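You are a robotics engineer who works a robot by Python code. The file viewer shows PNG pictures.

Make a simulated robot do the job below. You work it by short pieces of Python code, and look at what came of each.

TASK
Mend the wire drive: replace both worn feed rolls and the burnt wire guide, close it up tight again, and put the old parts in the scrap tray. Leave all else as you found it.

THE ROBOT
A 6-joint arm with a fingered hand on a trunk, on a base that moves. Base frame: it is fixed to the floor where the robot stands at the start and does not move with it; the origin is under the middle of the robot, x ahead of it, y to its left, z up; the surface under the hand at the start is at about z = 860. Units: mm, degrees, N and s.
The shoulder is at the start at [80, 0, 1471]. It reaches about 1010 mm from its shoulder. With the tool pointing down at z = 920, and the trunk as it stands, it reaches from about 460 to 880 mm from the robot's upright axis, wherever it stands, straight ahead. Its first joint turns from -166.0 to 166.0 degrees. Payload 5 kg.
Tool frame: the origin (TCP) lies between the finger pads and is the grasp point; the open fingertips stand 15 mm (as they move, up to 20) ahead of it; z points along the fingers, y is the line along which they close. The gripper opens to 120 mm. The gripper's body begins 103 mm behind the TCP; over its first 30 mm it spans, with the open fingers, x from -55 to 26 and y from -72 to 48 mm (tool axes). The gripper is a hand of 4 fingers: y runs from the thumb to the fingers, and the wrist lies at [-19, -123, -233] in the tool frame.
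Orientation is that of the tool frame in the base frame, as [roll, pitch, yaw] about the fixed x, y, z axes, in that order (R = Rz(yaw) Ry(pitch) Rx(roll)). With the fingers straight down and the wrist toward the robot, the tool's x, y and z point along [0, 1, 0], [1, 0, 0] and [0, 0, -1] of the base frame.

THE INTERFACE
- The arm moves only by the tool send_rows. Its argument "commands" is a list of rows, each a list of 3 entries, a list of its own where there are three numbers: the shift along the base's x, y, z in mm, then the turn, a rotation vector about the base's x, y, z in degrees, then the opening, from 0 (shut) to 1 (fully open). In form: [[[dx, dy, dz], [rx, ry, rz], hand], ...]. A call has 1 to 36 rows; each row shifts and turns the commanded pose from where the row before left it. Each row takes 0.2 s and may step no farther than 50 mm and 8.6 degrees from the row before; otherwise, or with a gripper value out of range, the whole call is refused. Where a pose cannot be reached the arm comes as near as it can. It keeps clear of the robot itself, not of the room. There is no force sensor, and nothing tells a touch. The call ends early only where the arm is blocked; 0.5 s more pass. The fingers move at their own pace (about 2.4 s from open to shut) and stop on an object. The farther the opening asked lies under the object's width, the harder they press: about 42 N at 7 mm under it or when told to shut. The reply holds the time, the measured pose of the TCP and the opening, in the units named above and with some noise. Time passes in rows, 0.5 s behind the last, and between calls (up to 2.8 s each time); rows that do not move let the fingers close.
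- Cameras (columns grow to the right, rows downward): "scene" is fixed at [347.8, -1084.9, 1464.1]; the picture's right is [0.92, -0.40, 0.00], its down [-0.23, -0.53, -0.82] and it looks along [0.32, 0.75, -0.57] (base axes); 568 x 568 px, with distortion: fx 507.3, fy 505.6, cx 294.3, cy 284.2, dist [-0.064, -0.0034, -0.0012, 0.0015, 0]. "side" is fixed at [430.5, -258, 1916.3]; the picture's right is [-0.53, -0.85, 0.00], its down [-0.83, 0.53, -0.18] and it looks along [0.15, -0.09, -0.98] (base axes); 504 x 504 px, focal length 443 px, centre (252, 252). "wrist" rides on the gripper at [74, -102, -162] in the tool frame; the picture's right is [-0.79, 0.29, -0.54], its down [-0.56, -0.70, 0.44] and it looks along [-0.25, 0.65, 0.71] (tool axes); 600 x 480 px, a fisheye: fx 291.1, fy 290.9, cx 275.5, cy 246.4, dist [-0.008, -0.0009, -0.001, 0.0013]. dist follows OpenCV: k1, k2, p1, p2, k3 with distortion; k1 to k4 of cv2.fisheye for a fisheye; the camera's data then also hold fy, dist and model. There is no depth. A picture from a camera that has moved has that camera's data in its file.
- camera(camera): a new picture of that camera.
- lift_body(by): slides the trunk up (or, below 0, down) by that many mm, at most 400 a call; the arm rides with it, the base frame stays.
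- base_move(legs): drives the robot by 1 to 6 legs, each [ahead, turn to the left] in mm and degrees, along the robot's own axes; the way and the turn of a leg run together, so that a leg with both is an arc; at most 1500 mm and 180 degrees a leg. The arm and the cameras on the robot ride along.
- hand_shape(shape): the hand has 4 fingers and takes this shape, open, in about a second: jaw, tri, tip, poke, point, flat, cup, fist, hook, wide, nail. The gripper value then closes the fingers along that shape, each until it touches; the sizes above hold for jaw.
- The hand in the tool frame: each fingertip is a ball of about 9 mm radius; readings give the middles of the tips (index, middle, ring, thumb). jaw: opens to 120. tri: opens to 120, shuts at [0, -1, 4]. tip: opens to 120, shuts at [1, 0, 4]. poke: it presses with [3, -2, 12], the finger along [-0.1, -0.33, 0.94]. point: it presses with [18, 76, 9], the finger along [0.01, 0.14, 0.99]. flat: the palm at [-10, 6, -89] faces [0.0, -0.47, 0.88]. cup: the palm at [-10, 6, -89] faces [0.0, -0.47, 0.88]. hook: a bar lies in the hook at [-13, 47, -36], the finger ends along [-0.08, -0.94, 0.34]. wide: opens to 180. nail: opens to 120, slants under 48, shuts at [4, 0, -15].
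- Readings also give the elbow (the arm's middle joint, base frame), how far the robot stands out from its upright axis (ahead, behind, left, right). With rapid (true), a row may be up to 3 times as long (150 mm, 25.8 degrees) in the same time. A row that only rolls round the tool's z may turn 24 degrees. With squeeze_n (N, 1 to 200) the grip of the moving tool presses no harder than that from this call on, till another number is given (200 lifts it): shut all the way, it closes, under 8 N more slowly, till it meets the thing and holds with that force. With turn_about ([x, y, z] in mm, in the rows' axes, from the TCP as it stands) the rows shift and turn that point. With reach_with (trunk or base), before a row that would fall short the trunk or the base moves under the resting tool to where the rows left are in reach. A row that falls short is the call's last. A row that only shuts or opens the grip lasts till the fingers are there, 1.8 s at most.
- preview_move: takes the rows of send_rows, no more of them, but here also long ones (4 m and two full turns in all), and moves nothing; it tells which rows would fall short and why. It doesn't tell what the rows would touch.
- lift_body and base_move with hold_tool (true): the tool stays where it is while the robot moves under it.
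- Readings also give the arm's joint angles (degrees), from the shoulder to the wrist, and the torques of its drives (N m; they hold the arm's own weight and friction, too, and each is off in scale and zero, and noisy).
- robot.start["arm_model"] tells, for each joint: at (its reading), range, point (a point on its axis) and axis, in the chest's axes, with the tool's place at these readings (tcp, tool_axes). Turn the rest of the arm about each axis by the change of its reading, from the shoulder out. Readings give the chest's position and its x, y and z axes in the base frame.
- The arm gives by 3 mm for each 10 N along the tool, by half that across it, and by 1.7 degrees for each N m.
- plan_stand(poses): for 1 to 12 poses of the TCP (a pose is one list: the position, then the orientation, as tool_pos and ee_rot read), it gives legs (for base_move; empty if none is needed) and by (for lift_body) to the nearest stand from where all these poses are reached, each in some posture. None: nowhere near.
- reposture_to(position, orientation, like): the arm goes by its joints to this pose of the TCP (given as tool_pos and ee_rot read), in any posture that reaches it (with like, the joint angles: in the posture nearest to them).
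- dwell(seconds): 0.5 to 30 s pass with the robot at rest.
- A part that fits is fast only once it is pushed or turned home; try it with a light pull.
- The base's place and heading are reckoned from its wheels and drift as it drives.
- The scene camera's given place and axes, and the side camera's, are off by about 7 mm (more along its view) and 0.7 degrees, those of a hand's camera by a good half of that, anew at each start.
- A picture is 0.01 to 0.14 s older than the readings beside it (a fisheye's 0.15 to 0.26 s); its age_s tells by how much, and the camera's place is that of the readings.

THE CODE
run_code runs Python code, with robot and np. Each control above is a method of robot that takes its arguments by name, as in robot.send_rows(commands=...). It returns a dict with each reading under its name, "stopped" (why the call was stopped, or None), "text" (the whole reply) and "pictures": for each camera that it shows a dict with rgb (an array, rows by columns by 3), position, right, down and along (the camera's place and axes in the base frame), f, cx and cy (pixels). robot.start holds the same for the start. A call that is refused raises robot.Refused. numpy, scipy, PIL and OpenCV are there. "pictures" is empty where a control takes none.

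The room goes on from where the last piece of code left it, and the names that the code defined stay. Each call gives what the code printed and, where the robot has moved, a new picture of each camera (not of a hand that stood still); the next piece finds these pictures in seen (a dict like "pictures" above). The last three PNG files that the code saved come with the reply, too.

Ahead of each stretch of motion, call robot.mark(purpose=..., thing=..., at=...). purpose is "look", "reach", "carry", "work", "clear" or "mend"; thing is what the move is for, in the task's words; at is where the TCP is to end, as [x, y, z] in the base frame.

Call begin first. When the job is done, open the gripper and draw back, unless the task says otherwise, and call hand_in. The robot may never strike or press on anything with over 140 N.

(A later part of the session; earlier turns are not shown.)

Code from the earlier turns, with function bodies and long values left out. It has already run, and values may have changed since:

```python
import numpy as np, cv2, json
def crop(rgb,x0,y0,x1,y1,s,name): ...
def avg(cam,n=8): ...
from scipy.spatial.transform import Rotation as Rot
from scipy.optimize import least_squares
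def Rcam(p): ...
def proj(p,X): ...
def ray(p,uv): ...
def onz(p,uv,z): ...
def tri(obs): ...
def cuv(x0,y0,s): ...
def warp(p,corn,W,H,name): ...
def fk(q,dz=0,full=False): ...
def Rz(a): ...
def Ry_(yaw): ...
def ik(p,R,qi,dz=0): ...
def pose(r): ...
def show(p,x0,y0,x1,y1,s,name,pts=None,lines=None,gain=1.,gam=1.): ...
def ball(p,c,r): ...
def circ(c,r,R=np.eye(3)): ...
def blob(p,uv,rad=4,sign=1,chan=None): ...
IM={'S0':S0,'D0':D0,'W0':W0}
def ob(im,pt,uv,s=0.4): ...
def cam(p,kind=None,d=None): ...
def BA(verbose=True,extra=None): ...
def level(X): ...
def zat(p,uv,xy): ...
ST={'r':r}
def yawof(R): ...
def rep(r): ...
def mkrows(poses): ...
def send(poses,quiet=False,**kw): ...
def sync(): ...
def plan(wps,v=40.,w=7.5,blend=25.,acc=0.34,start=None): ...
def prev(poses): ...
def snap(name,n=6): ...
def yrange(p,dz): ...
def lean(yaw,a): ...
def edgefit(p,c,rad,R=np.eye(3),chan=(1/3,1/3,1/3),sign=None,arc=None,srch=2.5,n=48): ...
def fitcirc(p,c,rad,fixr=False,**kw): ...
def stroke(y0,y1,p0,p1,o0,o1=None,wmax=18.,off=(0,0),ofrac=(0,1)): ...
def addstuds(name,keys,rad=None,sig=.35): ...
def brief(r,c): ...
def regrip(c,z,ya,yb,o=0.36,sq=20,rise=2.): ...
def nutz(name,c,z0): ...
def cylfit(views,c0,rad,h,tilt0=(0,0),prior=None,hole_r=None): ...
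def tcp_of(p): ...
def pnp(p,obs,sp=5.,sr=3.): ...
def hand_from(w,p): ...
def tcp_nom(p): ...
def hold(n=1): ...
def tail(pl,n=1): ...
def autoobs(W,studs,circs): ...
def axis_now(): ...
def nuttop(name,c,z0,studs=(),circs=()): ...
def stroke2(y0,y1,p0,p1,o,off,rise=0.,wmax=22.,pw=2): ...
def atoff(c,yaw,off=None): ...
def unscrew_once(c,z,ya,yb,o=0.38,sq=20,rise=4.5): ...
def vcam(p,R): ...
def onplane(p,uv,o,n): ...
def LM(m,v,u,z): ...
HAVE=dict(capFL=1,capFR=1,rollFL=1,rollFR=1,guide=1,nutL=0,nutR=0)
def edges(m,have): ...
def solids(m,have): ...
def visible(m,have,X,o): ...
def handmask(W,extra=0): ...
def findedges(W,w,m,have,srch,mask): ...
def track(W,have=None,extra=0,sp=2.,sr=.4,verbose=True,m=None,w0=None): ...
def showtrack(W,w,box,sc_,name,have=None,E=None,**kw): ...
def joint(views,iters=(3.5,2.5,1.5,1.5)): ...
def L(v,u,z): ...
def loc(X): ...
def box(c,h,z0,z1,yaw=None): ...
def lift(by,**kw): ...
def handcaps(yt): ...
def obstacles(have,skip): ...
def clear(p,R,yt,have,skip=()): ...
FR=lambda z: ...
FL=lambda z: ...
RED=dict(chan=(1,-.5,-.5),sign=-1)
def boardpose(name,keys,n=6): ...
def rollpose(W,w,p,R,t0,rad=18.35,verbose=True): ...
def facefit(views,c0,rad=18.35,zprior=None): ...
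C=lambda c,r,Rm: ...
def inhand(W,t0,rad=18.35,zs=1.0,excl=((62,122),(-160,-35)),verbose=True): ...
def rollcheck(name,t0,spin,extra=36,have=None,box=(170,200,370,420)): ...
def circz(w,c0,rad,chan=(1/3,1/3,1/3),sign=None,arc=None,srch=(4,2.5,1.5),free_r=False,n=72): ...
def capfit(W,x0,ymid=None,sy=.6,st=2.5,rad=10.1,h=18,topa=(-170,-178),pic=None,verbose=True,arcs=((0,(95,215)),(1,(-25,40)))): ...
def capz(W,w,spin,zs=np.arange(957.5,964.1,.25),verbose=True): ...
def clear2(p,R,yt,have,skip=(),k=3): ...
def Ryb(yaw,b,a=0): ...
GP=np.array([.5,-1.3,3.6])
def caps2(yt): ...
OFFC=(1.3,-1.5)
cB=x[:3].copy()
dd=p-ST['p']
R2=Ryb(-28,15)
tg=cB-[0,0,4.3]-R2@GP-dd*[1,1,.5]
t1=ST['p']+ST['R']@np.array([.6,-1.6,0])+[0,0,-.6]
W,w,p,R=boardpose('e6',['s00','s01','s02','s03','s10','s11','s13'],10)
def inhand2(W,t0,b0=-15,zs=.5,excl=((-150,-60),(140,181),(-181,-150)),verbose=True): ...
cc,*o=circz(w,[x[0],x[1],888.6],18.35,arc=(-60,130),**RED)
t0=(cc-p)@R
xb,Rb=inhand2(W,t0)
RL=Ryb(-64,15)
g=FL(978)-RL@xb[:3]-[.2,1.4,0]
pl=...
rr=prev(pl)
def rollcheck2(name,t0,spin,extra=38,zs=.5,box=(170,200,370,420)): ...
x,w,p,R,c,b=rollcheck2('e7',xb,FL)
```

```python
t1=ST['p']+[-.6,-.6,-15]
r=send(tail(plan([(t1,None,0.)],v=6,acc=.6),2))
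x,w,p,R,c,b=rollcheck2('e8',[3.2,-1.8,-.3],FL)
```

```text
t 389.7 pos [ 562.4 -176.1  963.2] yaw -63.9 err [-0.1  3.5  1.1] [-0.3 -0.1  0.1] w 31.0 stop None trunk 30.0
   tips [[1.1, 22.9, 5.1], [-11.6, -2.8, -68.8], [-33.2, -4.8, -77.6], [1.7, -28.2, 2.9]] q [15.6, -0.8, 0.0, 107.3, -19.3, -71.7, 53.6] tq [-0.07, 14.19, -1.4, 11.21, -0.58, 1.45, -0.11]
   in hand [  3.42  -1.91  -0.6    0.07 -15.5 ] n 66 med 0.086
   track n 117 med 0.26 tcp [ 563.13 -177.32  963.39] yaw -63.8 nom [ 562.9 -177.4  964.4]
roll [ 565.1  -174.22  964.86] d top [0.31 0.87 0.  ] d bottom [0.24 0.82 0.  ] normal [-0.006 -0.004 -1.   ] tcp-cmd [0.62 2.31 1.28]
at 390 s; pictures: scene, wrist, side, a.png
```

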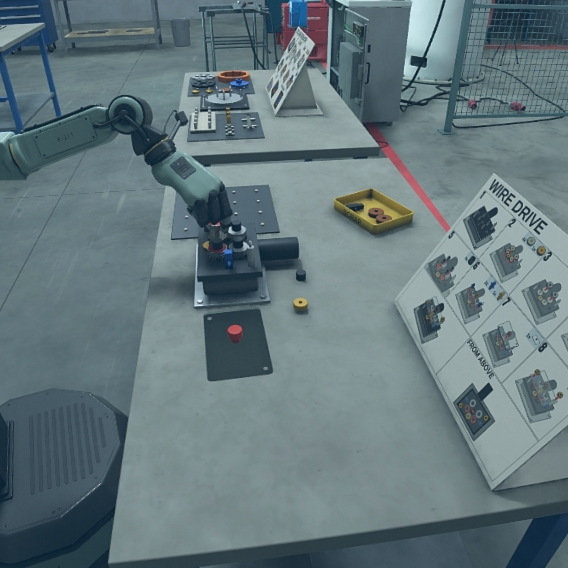

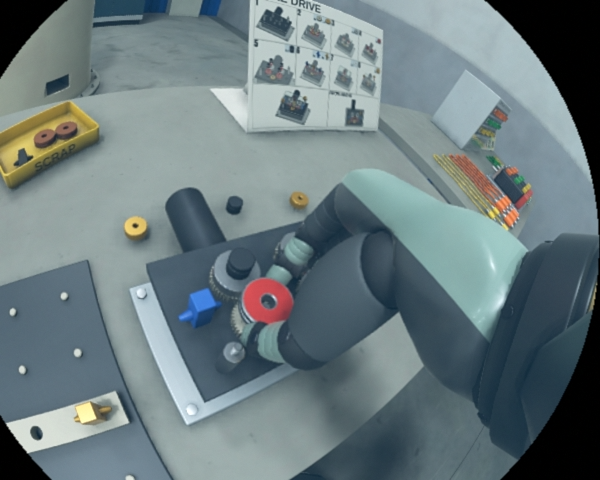

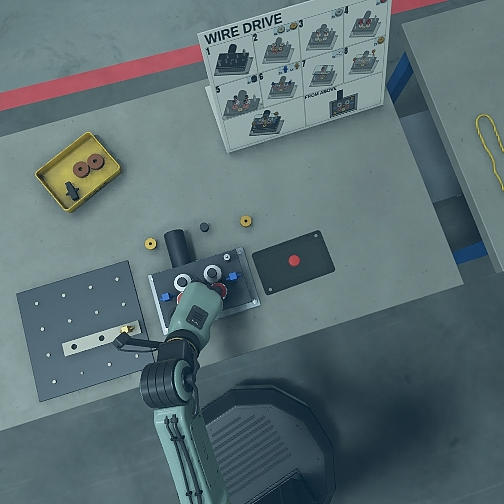

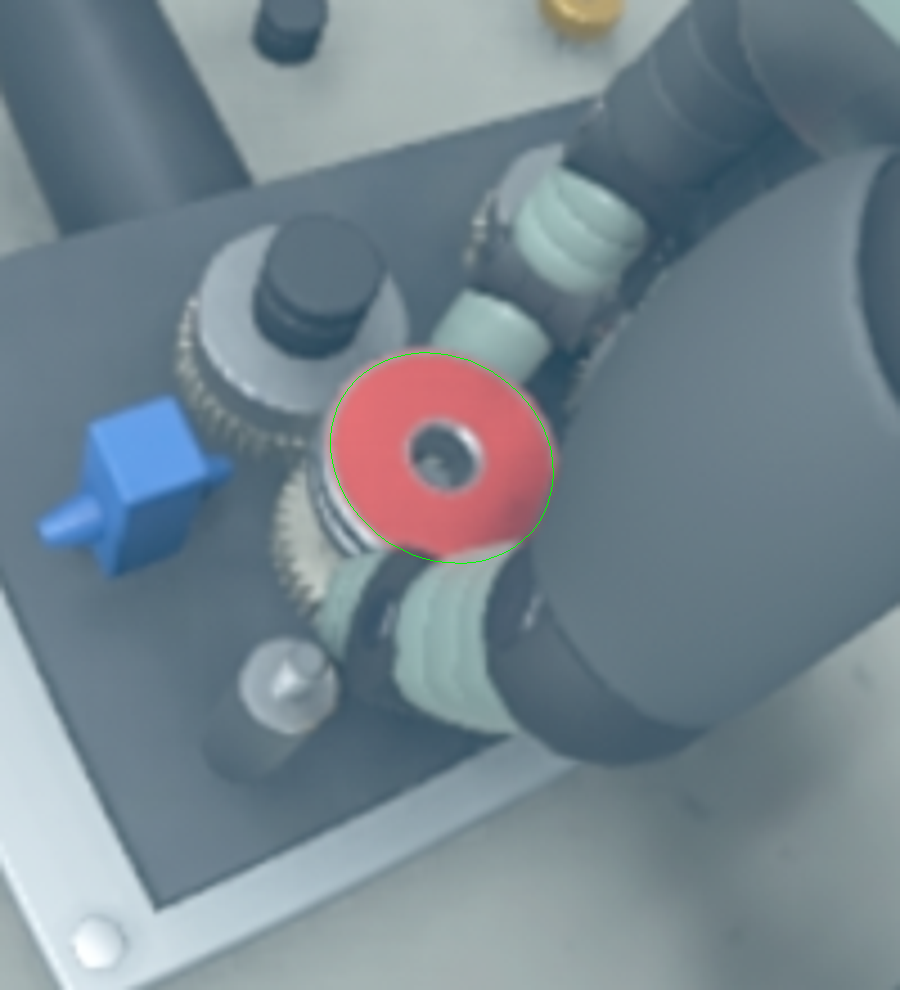

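```python
t1=ST['p']+[-.1,-.9,-.7]
r=send(tail([(t1,ST['R'],0.)]+plan([(t1+[0,0,-8],None,0.)],v=2.5,acc=.8,start=(t1,ST['R'],0.)),2))
x,w,p,R,c,b=rollcheck2('e9',[3.2,-1.8,-.3],FL)
```

```text
t 391.4 pos [ 561.9 -175.9  954.8] yaw -63.9 err [-0.5  4.6  1.4] [-0.3 -0.1  0.1] w 31.0 stop None trunk 30.0
   tips [[1.1, 22.9, 5.1], [-11.6, -2.8, -68.8], [-33.2, -4.8, -77.6], [1.7, -28.2, 2.9]] q [15.8, -0.9, 0.0, 106.0, -19.3, -70.3, 54.0] tq [-0.33, 14.3, -1.44, 11.95, -0.66, 1.41, -0.06]
   in hand [  3.47  -1.98  -0.75   0.08 -15.62] n 67 med 0.065
   track n 111 med 0.19 tcp [ 562.92 -178.52  955.  ] yaw -63.81 nom [ 563.6 -178.9  954.9]
roll [ 564.88 -175.35  956.63] d top [ 0.08 -0.26  0.  ] d bottom [-0.01 -0.31  0.  ] normal [-0.009 -0.005 -1.   ] tcp-cmd [0.52 2.01 1.59]
at 391 s; pictures: scene, wrist, side, a.png
```

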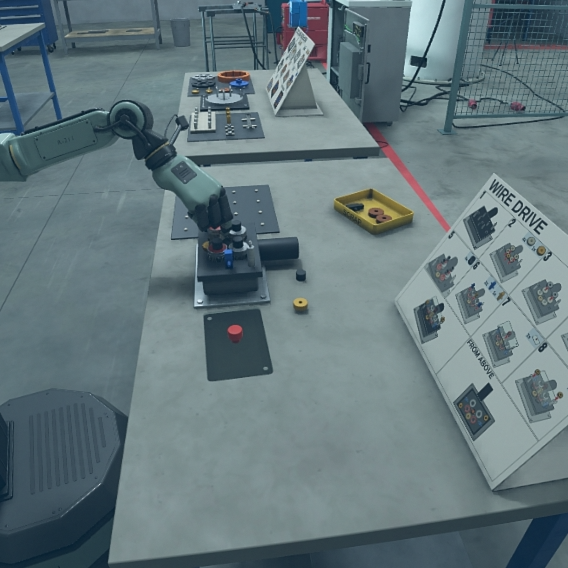

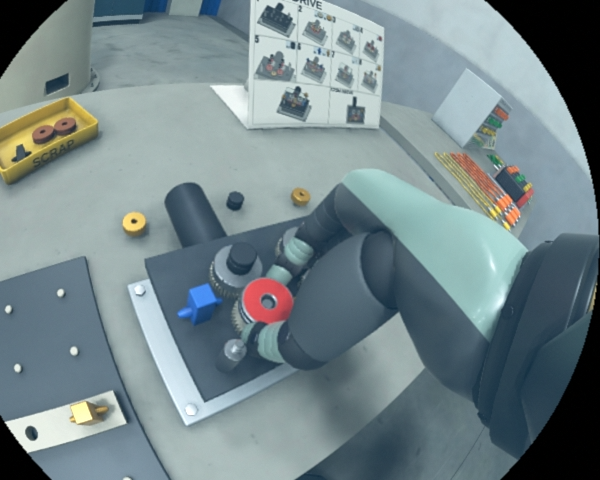

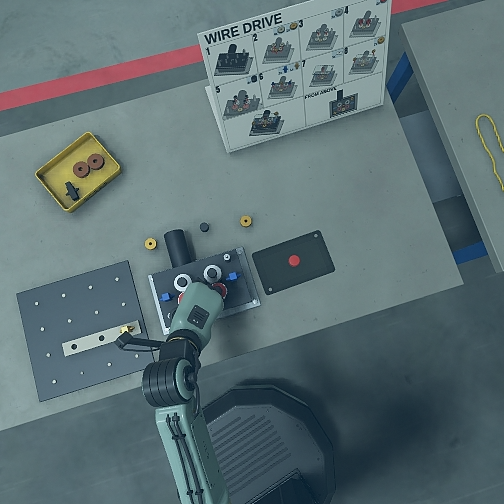

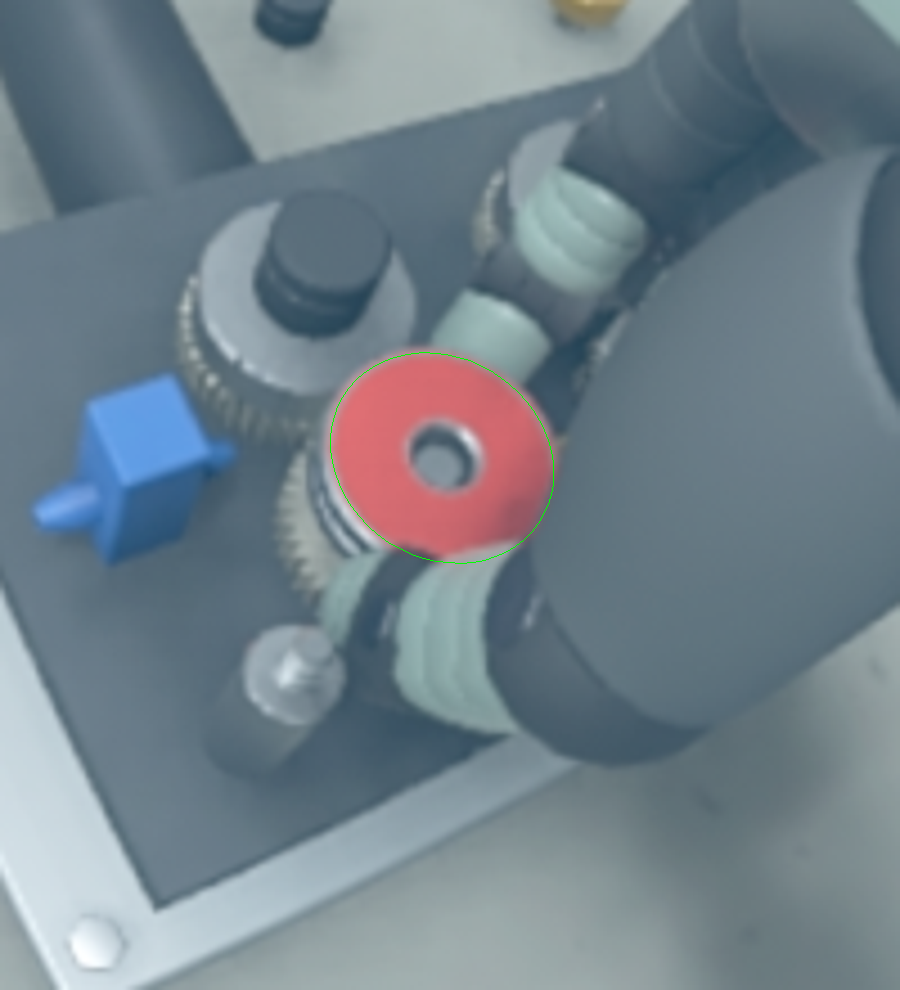

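```python
robot.mark(purpose='work',thing='new feed roll',at=(ST['p']+[0,0,-14.7]).round(1).tolist())
t1=ST['p']+[.3,0,-18.6]
r=send(tail(plan([(t1,None,0.)],v=3.2,acc=.8),2))
x,w,p,R,c,b=rollcheck2('e10',[3.2,-1.8,-.6],FL)
for z in (941.9,942.5,943.5): print('roll',z,circz(w,FL(z),18.35,free_r=True,arc=(-80,110),**RED),FL(z))
```

```text
t 393.5 pos [ 562.5 -177.2  939.9] yaw -63.7 err [-0.2  3.3  5.1] [-0.3 -0.4  0.3] w 31.2 stop None trunk 30.0
   tips [[1.1, 22.9, 5.1], [-11.6, -2.8, -68.8], [-33.2, -4.8, -77.6], [1.7, -28.2, 2.9]] q [15.8, -1.3, 0.0, 103.8, -19.6, -67.5, 54.9] tq [-0.18, 10.61, -0.94, 7.84, -0.42, 0.37, -0.32]
   in hand [  3.71  -1.62  -0.87  -0.08 -14.89] n 66 med 0.072
   track n 91 med 0.17 tcp [ 562.66 -178.21  940.68] yaw -63.86 nom [ 563.4 -177.7  940.5]
roll [ 564.95 -175.27  942.47] d top [ 0.15 -0.18  0.  ] d bottom [ 0.26 -0.26  0.  ] normal [ 0.01  -0.007 -1.   ] tcp-cmd [-0.05  2.32  5.86]
roll 941.9 (array([ 564.94774693, -175.71670856,  941.9       ]), np.float64(18.495533741969766), np.float64(0.08572597441384033), 72) [ 564.79645061 -175.08887584  941.9       ]
roll 942.5 (array([ 564.84008408, -175.36274448,  942.5       ]), np.float64(18.45189366312395), np.float64(0.0907224315001649), 72) [ 564.79645061 -175.08887584  942.5       ]
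roll 943.5 (array([ 564.77293089, -174.74003515,  943.5       ]), np.float64(18.299815952936708), np.float64(0.061322327560001), 72) [ 564.79645061 -175.08887584  943.5       ]
at 394 s; pictures: scene, wrist, side, a.png
```

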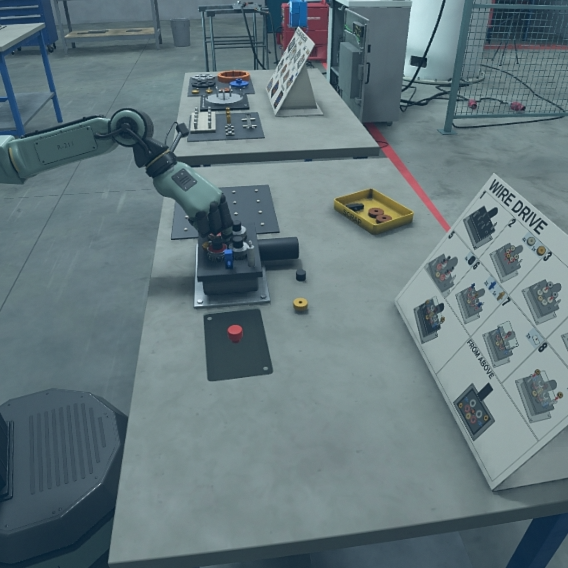

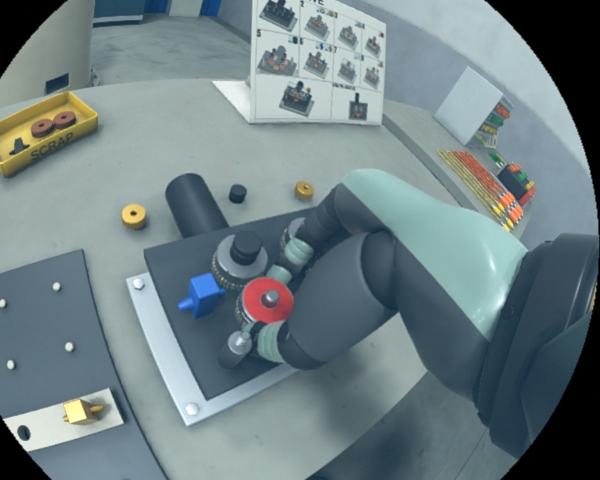

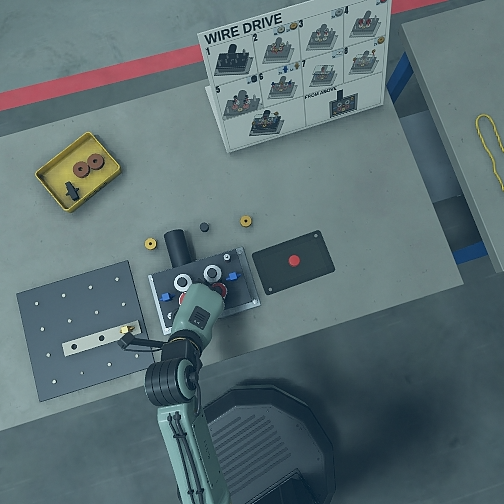

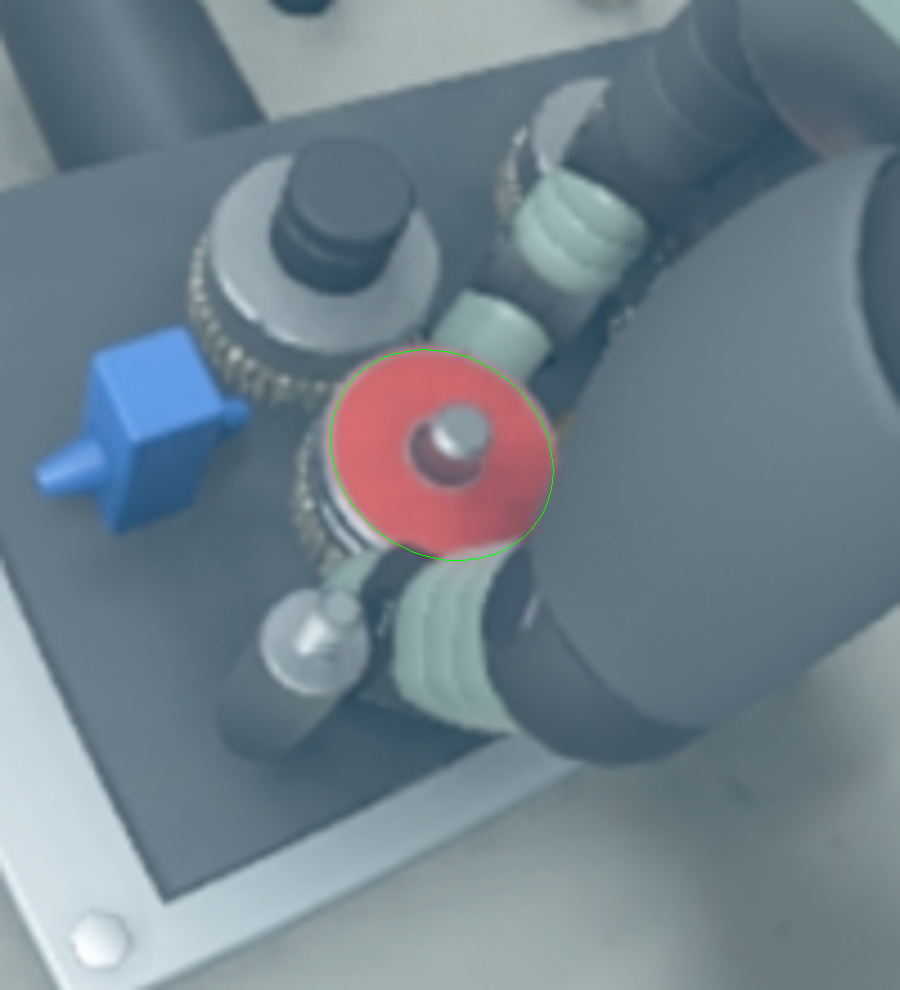

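```python
HAVE['rollFL']=1
W=IM['e7']; w7,p7,R7,E=track(W,HAVE,38,verbose=False); c0=onz(w7,(231.5,212),876); print(c0)
W4=IM['c4']; w4,p4,R4,E=track(W4,HAVE,22,verbose=False); print(p4+R4@np.array([2.4,-1.8,0]))
capP=np.array([707.,-292.5,876.5]); YC=-10
p0=ST['p'].copy()
pl=[(p0+[0,0,2.6],ST['R'],0.),(p0+[0,0,4.0],ST['R'],0.),(p0+[0,0,4.0],ST['R'],.365)]
g=atoff(capP+[0,0,23],YC,OFFC)-[0,1,0]
pl2=plan([(np.r_[p0[:2],986],None,.365,12),(np.r_[p0[:2]+[8,-6],1012],None,.35),(np.r_[g[:2]+[-8,6],1010],YC-4,.29),(g,YC,.27,25)],v=34,w=7,blend=22,start=pl[-1])
rr=prev(pl+pl2+[(g-[0,0,24],Ry_(YC),.27)]); print(len(pl2))
if 'short' not in rr['text']:
    robot.mark(purpose='clear',thing='new feed roll',at=np.r_[p0[:2],986].round(1).tolist())
    r=send(pl,quiet=True)
    robot.mark(purpose='reach',thing='left roll cap',at=(g-[0,0,22]).round(1).tolist())
    r=send(tail(pl2,2))
    W=snap('f1',10); w,p,R,E=track(W,HAVE,0)
    c,*o=circz(w,capP,10.1,sign=1,arc=(-125,55),srch=(6,3,1.5)); print(c,o,(c-p)@R,W['tips'])
    show(w,200,230,340,390,6,'a.png',lines=[C(c,10.1,np.eye(3))],gam=.7)
```

```text
[ 701.92564686 -288.23549193  876.        ]
[ 706.38867382 -292.46929952  879.10257942]
every row is in reach
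fingertips at the last pose, as now bent (base frame): [[730.0, -294.0, 872.0], [703.0, -301.0, 946.0], [697.0, -322.0, 955.0], [680.0, -285.0, 874.0]]
19
t 399.6 pos [ 707.7 -290.7  902.6] yaw -9.8 err [-0.6  4.3  3.1] [-0.3 -0.2  0.2] w 32.6 stop None trunk 30.0
   tips [[0.5, 25.7, 5.3], [-10.4, -4.9, -56.6], [-32.2, -7.9, -65.2], [-0.2, -26.4, 3.4]] q [29.7, 31.2, 0.0, 53.7, 15.2, -50.4, -26.1] tq [-0.54, 27.04, -1.09, 10.68, 0.6, 1.27, -0.12]
   track n 94 med 0.22 tcp [ 709.57 -290.36  901.77] yaw -9.85 nom [ 710.  -290.3  901.1]
[ 704.33075098 -291.9731475   876.5       ] [np.float64(10.100535994443849), np.float64(0.1147427156773917), 70] [-2.57076029 -4.93509583 25.24850834] [[  0.5  25.7   5.3]
 [-10.4  -4.9 -56.6]
 [-32.2  -7.9 -65.2]
 [ -0.2 -26.4   3.4]]
at 400 s; pictures: scene, wrist, side, a.png
```

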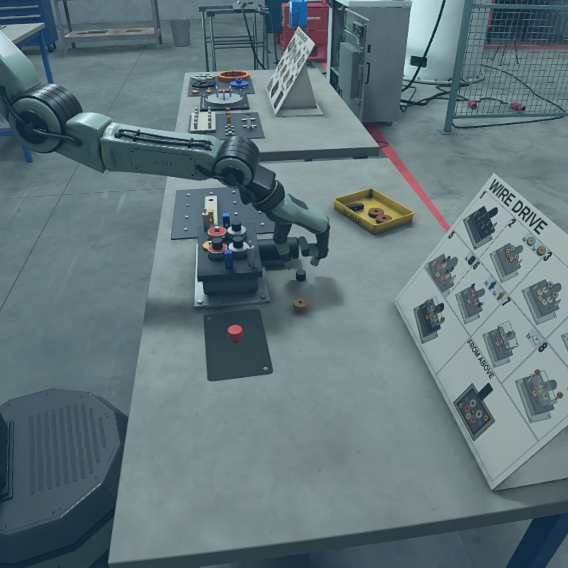

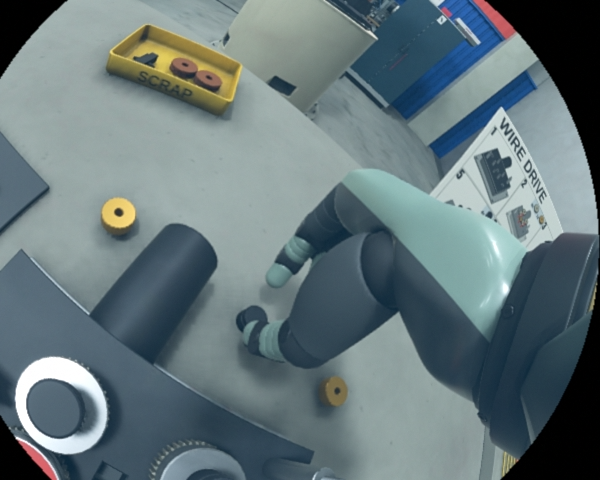

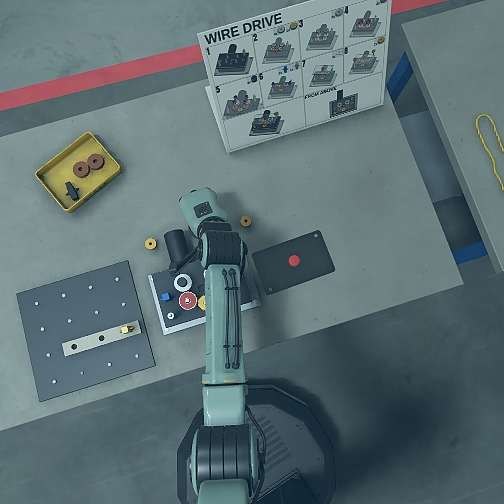

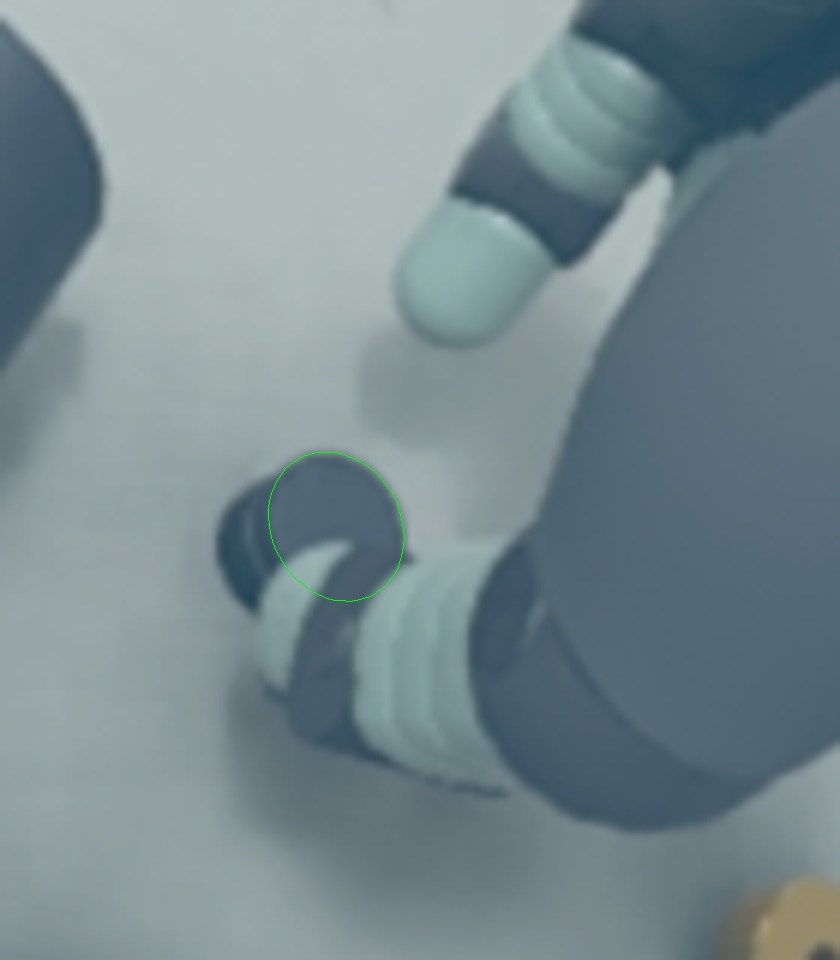

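```python
for z in (874,875.5,877,878.5):
    a,*_=circz(w,[c[0],c[1],z],10.1,sign=1,arc=(-125,55)); 
    c0=onz(w7,(231.8,211.8),z); b_,*o=circz(w7,c0,10.1,sign=1,arc=(-130,30),srch=(2.5,1.5)); print(z,a.round(2),b_.round(2),o[1:])
show(w7,215,195,250,232,24,'a.png',lines=[C(b_,10.1,np.eye(3))],gam=.7)
```

```text
874 [ 705.59 -293.25  874.  ] [ 705.18 -293.52  874.  ] [np.float64(0.09231953161184236), 72]
875.5 [ 704.84 -292.47  875.5 ] [ 704.29 -292.29  875.5 ] [np.float64(0.09440846268144298), 72]
877 [ 704.08 -291.72  877.  ] [ 703.39 -291.07  877.  ] [np.float64(0.10581084161226961), 72]
878.5 [ 703.31 -290.97  878.5 ] [ 702.51 -289.83  878.5 ] [np.float64(0.11354782266053132), 72]
at 400 s; pictures: a.png
```

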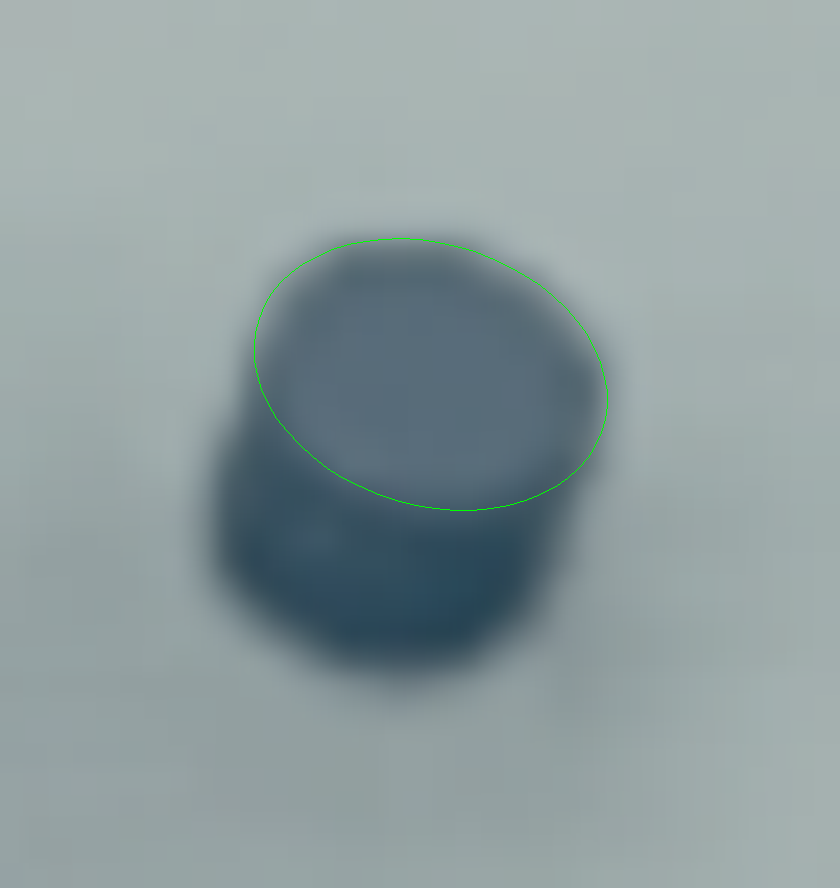

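```python
capP=np.array([704.85,-292.5,875.5]); dd=p-ST['p']
tg=atoff([capP[0],capP[1],877.0],YC,(1.0,-1.5))-dd*[1,1,.5]
r=send(tail(plan([(tg+[0,0,10],None,.26,9),(tg,None,.25,5)],v=9,acc=.5,blend=4),2))
W=snap('f2',10); w,p,R,E=track(W,HAVE,0)
c,*o=circz(w,capP,10.1,sign=1,arc=(-125,55),srch=(4,3,1.5)); print(c,o,(c-p)@R,W['tips'],p-ST['p'])
show(w,220,240,340,380,7,'a.png',pts=np.array([p+R@W['tips'][0],p+R@W['tips'][3]]),lines=[C(p+R@np.array([1.3,-1.,0]),10.1,R)],gam=.6)
```

```text
t 401.3 pos [ 705.4 -296.3  879. ] yaw -9.8 err [0.6 2.1 3.1] [-0.3 -0.2  0.2] w 29.7 stop None trunk 30.0
   tips [[1.9, 24.2, 5.2], [-10.4, -4.9, -56.6], [-32.2, -7.9, -65.2], [-0.2, -24.8, 2.7]] q [30.3, 32.3, 0.0, 47.8, 16.9, -45.8, -28.7] tq [-0.24, 26.81, -1.34, 10.46, 0.5, 1.17, -0.02]
   track n 71 med 0.26 tcp [ 705.85 -295.65  878.11] yaw -9.82 nom [ 706.9 -294.8  879.3]
[ 704.41429509 -292.45401161  875.5       ] [np.float64(10.103301620771687), np.float64(0.1174661622306088), 50] [ 2.89321444 -1.96230147  2.61532452] [[  1.9  24.2   5.2]
 [-10.4  -4.9 -56.6]
 [-32.2  -7.9 -65.2]
 [ -0.2 -24.8   2.7]] [1.01690105 2.77259578 2.24089342]
at 401 s; pictures: scene, wrist, side, a.png
```

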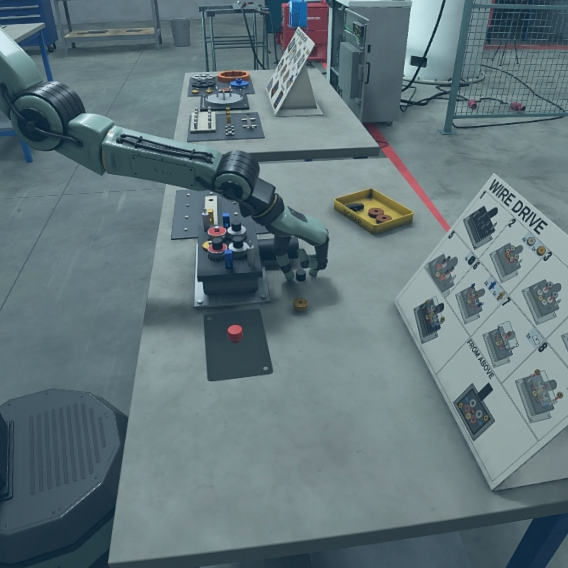

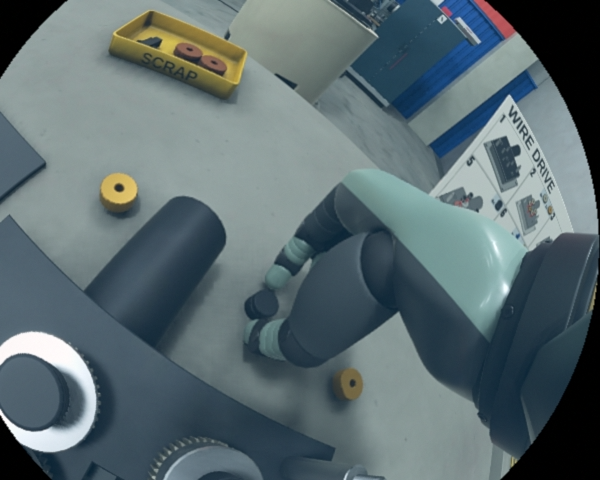

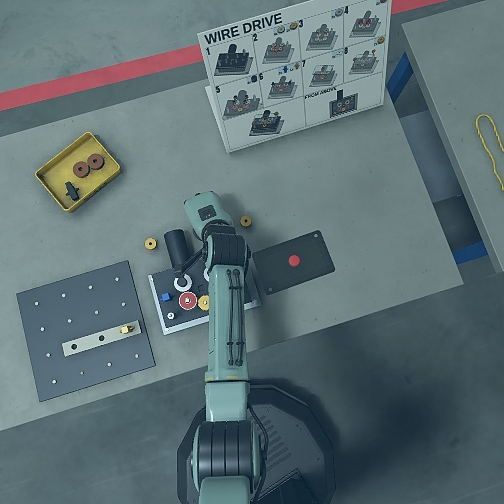

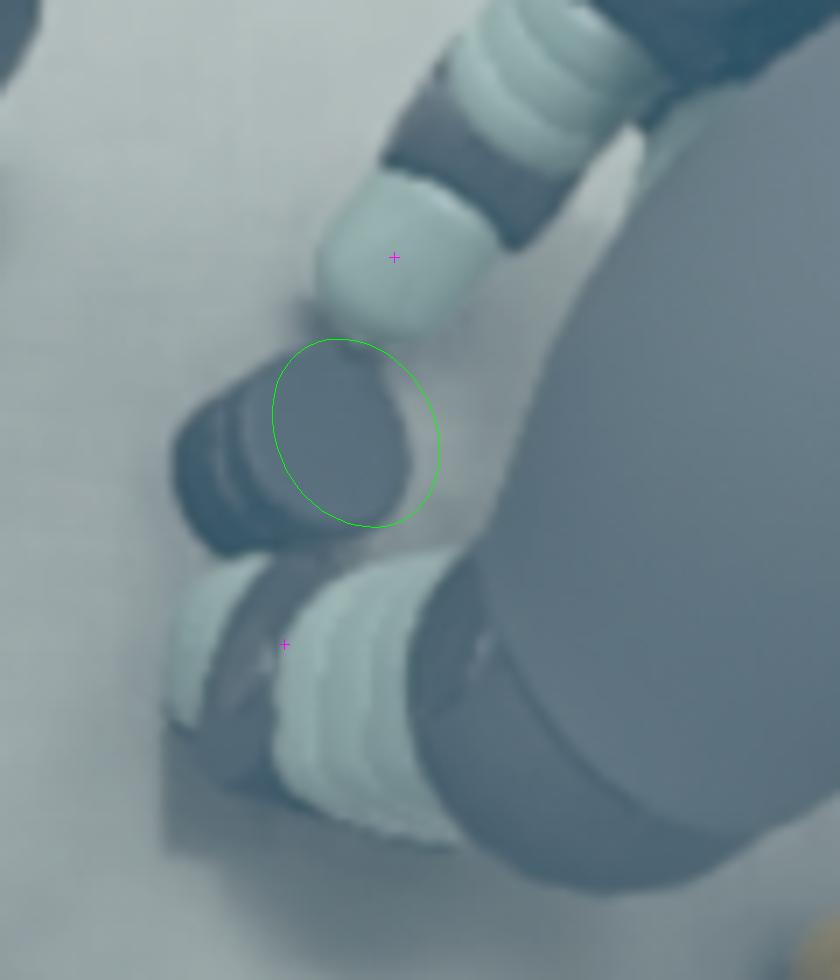

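```python
t1=ST['p']+ST['R']@np.array([1.7,-.4,1.6])
r=send([(t1,ST['R'],.25),(t1,ST['R'],.25),(t1,ST['R'],.25),(t1,ST['R'],0.),(t1,ST['R'],0.),(t1,ST['R'],0.)],squeeze_n=6)
W=snap('f3',10); w,p,R,E=track(W,HAVE,0); print(p-ST['p'])
xf,bf=capfit(W,[1,-1.7,2.5],pic='a.png')
```

```text
t 403.6 pos [ 704.  -292.1  875.5] yaw -9.8 err [-0.7  4.6  1.2] [-0.3 -0.2  0.2] w 13.3 stop None trunk 30.0
   tips [[1.6, 15.8, 5.2], [-10.4, -3.7, -66.0], [-33.4, -7.4, -74.1], [1.0, -18.0, 3.7]] q [30.1, 32.2, 0.0, 47.6, 16.8, -45.6, -28.5] tq [-0.07, 27.39, -1.82, 10.4, 0.6, 1.1, -0.14]
   track n 71 med 0.19 tcp [ 705.32 -292.85  874.79] yaw -9.62 nom [ 706.5 -292.6  875.2]
[0.59043506 3.83151842 0.52369668]
   cap top [-0.64 -0.9   3.88 -7.03 -1.32] bottom [-1.06  1.3  21.74] [31, 40] med 0.1 ymid -1.1
at 404 s; pictures: scene, wrist, side, a.png
```

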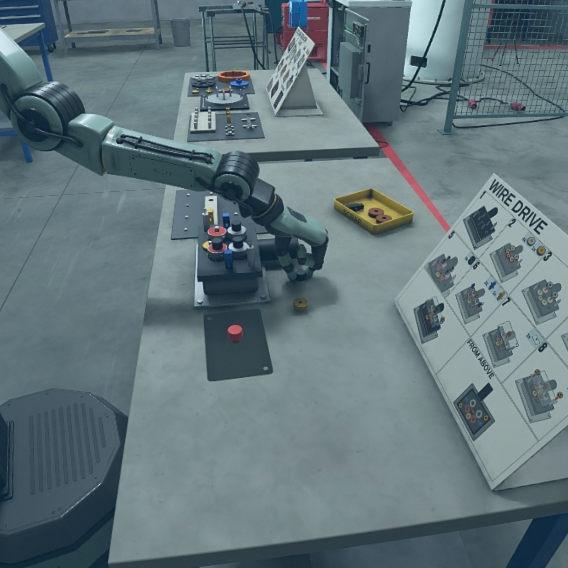

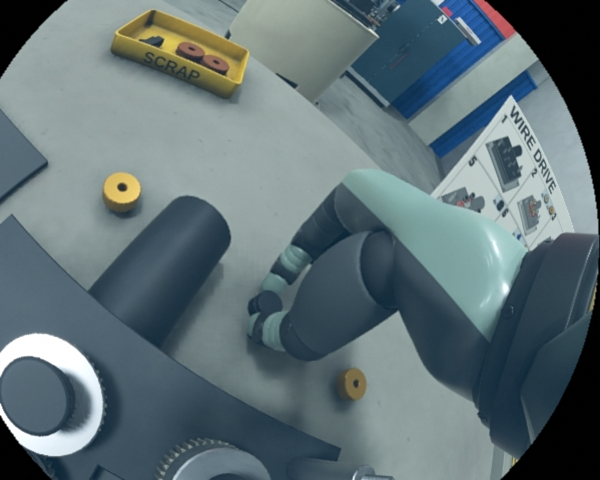

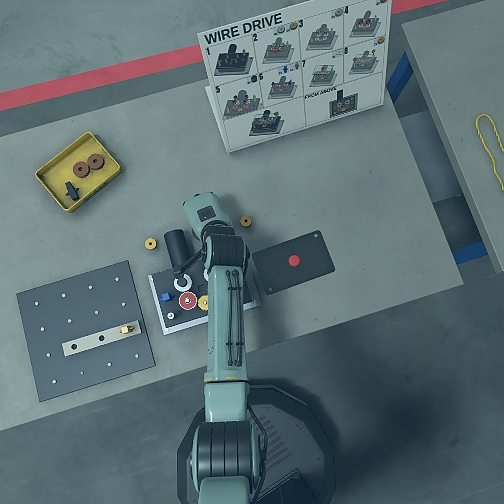

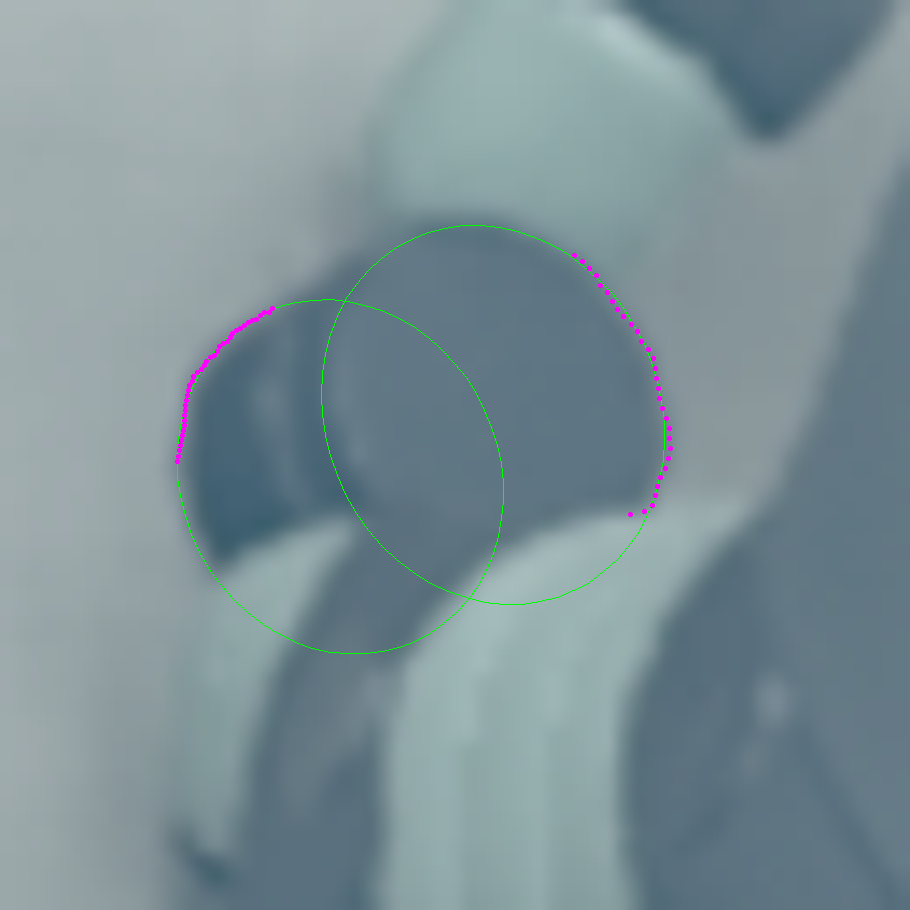

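```python
xc=np.array([0.,-1.5,1.5]); YC=21
g=atoff(FL(976),YC,xc[:2])-[.3,2.,0]
pl=plan([(ST['p']+[0,0,22],None,0.,12),(ST['p']+[-8,6,132],-5,0.),(np.r_[g[:2]+[5,-4],1007],YC,0.),(g,YC,0.,13)],v=34,w=7,blend=26)
rr=prev(pl); print(len(pl))
if 'short' not in rr['text']:
    robot.mark(purpose='carry',thing='left roll cap',at=atoff(FL(961),YC,xc[:2]).round(1).tolist())
    r=send(tail(pl,2),squeeze_n=7)
    W=snap('f4',12); w,p,R,E=track(W,HAVE,22); print('tcp-cmd',p-ST['p'],'spindle in tool',(FL(952)-p)@R)
    xf,bf=capfit(W,[-.5,-1,3.5],pic='a.png',arcs=((1,(-25,40)),(0,(60,130))))
```

```text
every row is in reach
fingertips at the last pose, as now bent (base frame): [[580.0, -165.0, 972.0], [565.0, -184.0, 1043.0], [571.0, -206.0, 1051.0], [548.0, -179.0, 973.0]]
15
t 407.1 pos [ 565.7 -172.9  977.2] yaw 20.8 err [-0.2  3.7  1.2] [-0.2 -0.2 -0.2] w 15.2 stop None trunk 30.0
   tips [[1.6, 15.8, 5.2], [-10.7, -3.5, -69.3], [-32.3, -5.9, -76.7], [0.3, -19.5, 3.1]] q [31.8, 10.2, 0.0, 98.7, 28.7, -84.9, -49.3] tq [-0.26, 17.88, -1.13, 10.12, 1.18, 0.91, -0.23]
   track n 159 med 0.22 tcp [ 566.84 -173.16  977.84] yaw 21.22 nom [ 567.  -172.3  977.8]
tcp-cmd [0.9455589  3.39104206 1.83859137] spindle in tool [-1.1005781  -2.77926403 25.81864686]
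   cap top [ 1.96 -1.68  2.07 -8.42 -8.53] bottom [-0.7   0.95 19.68] [40, 26] med 0.09 ymid -1.85
at 407 s; pictures: scene, wrist, side, a.png
```

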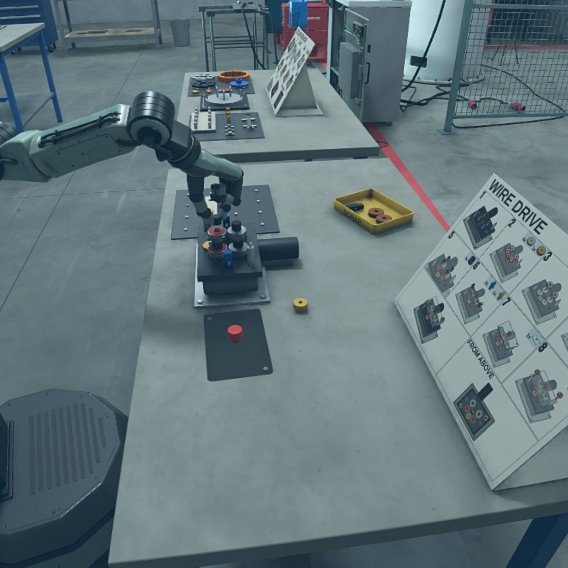

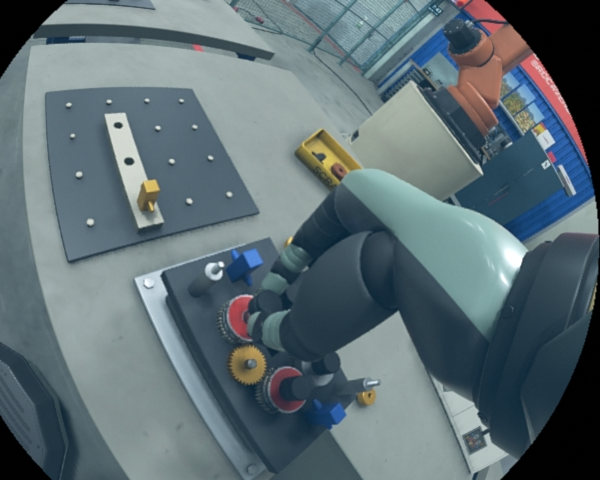

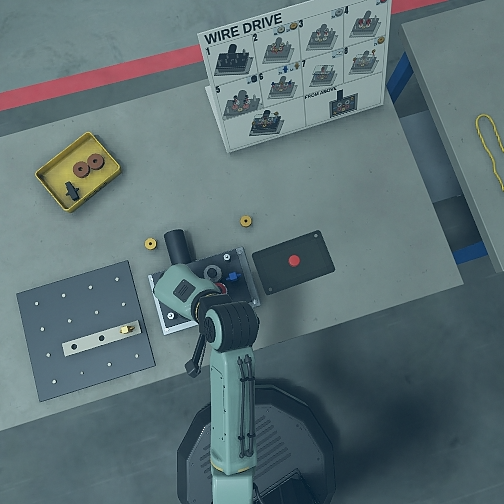

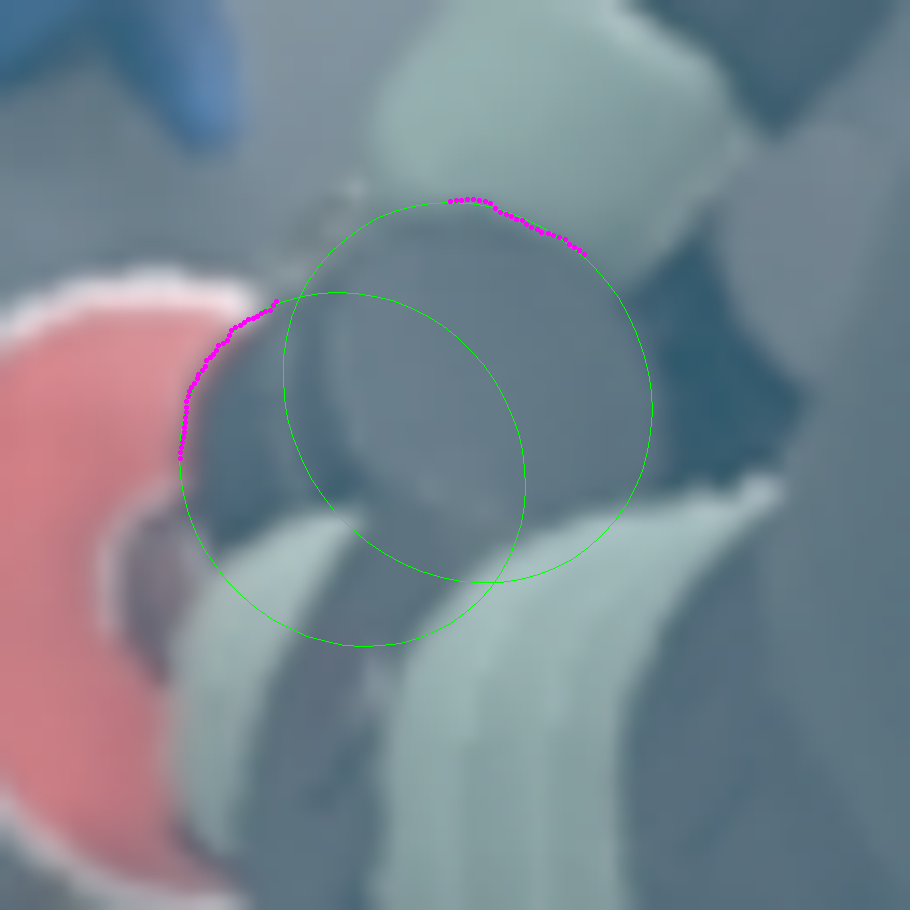

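```python
t1=ST['p']+ST['R']@np.array([-1.35,-1.6,0])+[0,0,-4.5]; t2=t1+[0,0,-8.5]
r=send(tail(plan([(t1,None,0.,4),(t2,None,0.,2.3)],v=4,acc=.6,blend=1.5),2),squeeze_n=10)
W=snap('f5',12); w,p,R,E=track(W,HAVE,22); print('tcp-cmd',p-ST['p'],'spindle in tool',(FL(950)-p)@R)
xf,bf=capfit(W,[-.5,-1,3.5],pic='a.png',arcs=((1,(-25,40)),(0,(60,130))))
```

```text
t 409.0 pos [ 564.1 -174.8  963.3] yaw 20.8 err [-0.8  3.6  0.3] [-0.2 -0.2 -0.2] w 14.0 stop None trunk 30.0
   tips [[1.9, 14.8, 5.0], [-10.7, -3.5, -69.3], [-32.3, -5.9, -76.7], [0.3, -18.4, 3.7]] q [32.1, 9.8, 0.0, 97.0, 28.9, -83.1, -50.5] tq [-0.12, 17.35, -0.84, 10.39, 1.22, 0.76, -0.1]
   track n 138 med 0.21 tcp [ 566.03 -174.75  964.26] yaw 21.1 nom [ 565.2 -174.2  963.4]
tcp-cmd [1.14565976 3.63029023 1.25958938] spindle in tool [ 0.1410263  -1.33308181 14.25406851]
   cap top [ 2.   -1.74  2.61 -8.73 -8.88] bottom [-0.77  0.98 20.19] [40, 26] med 0.12 ymid -1.8
at 409 s; pictures: scene, wrist, side, a.png
```

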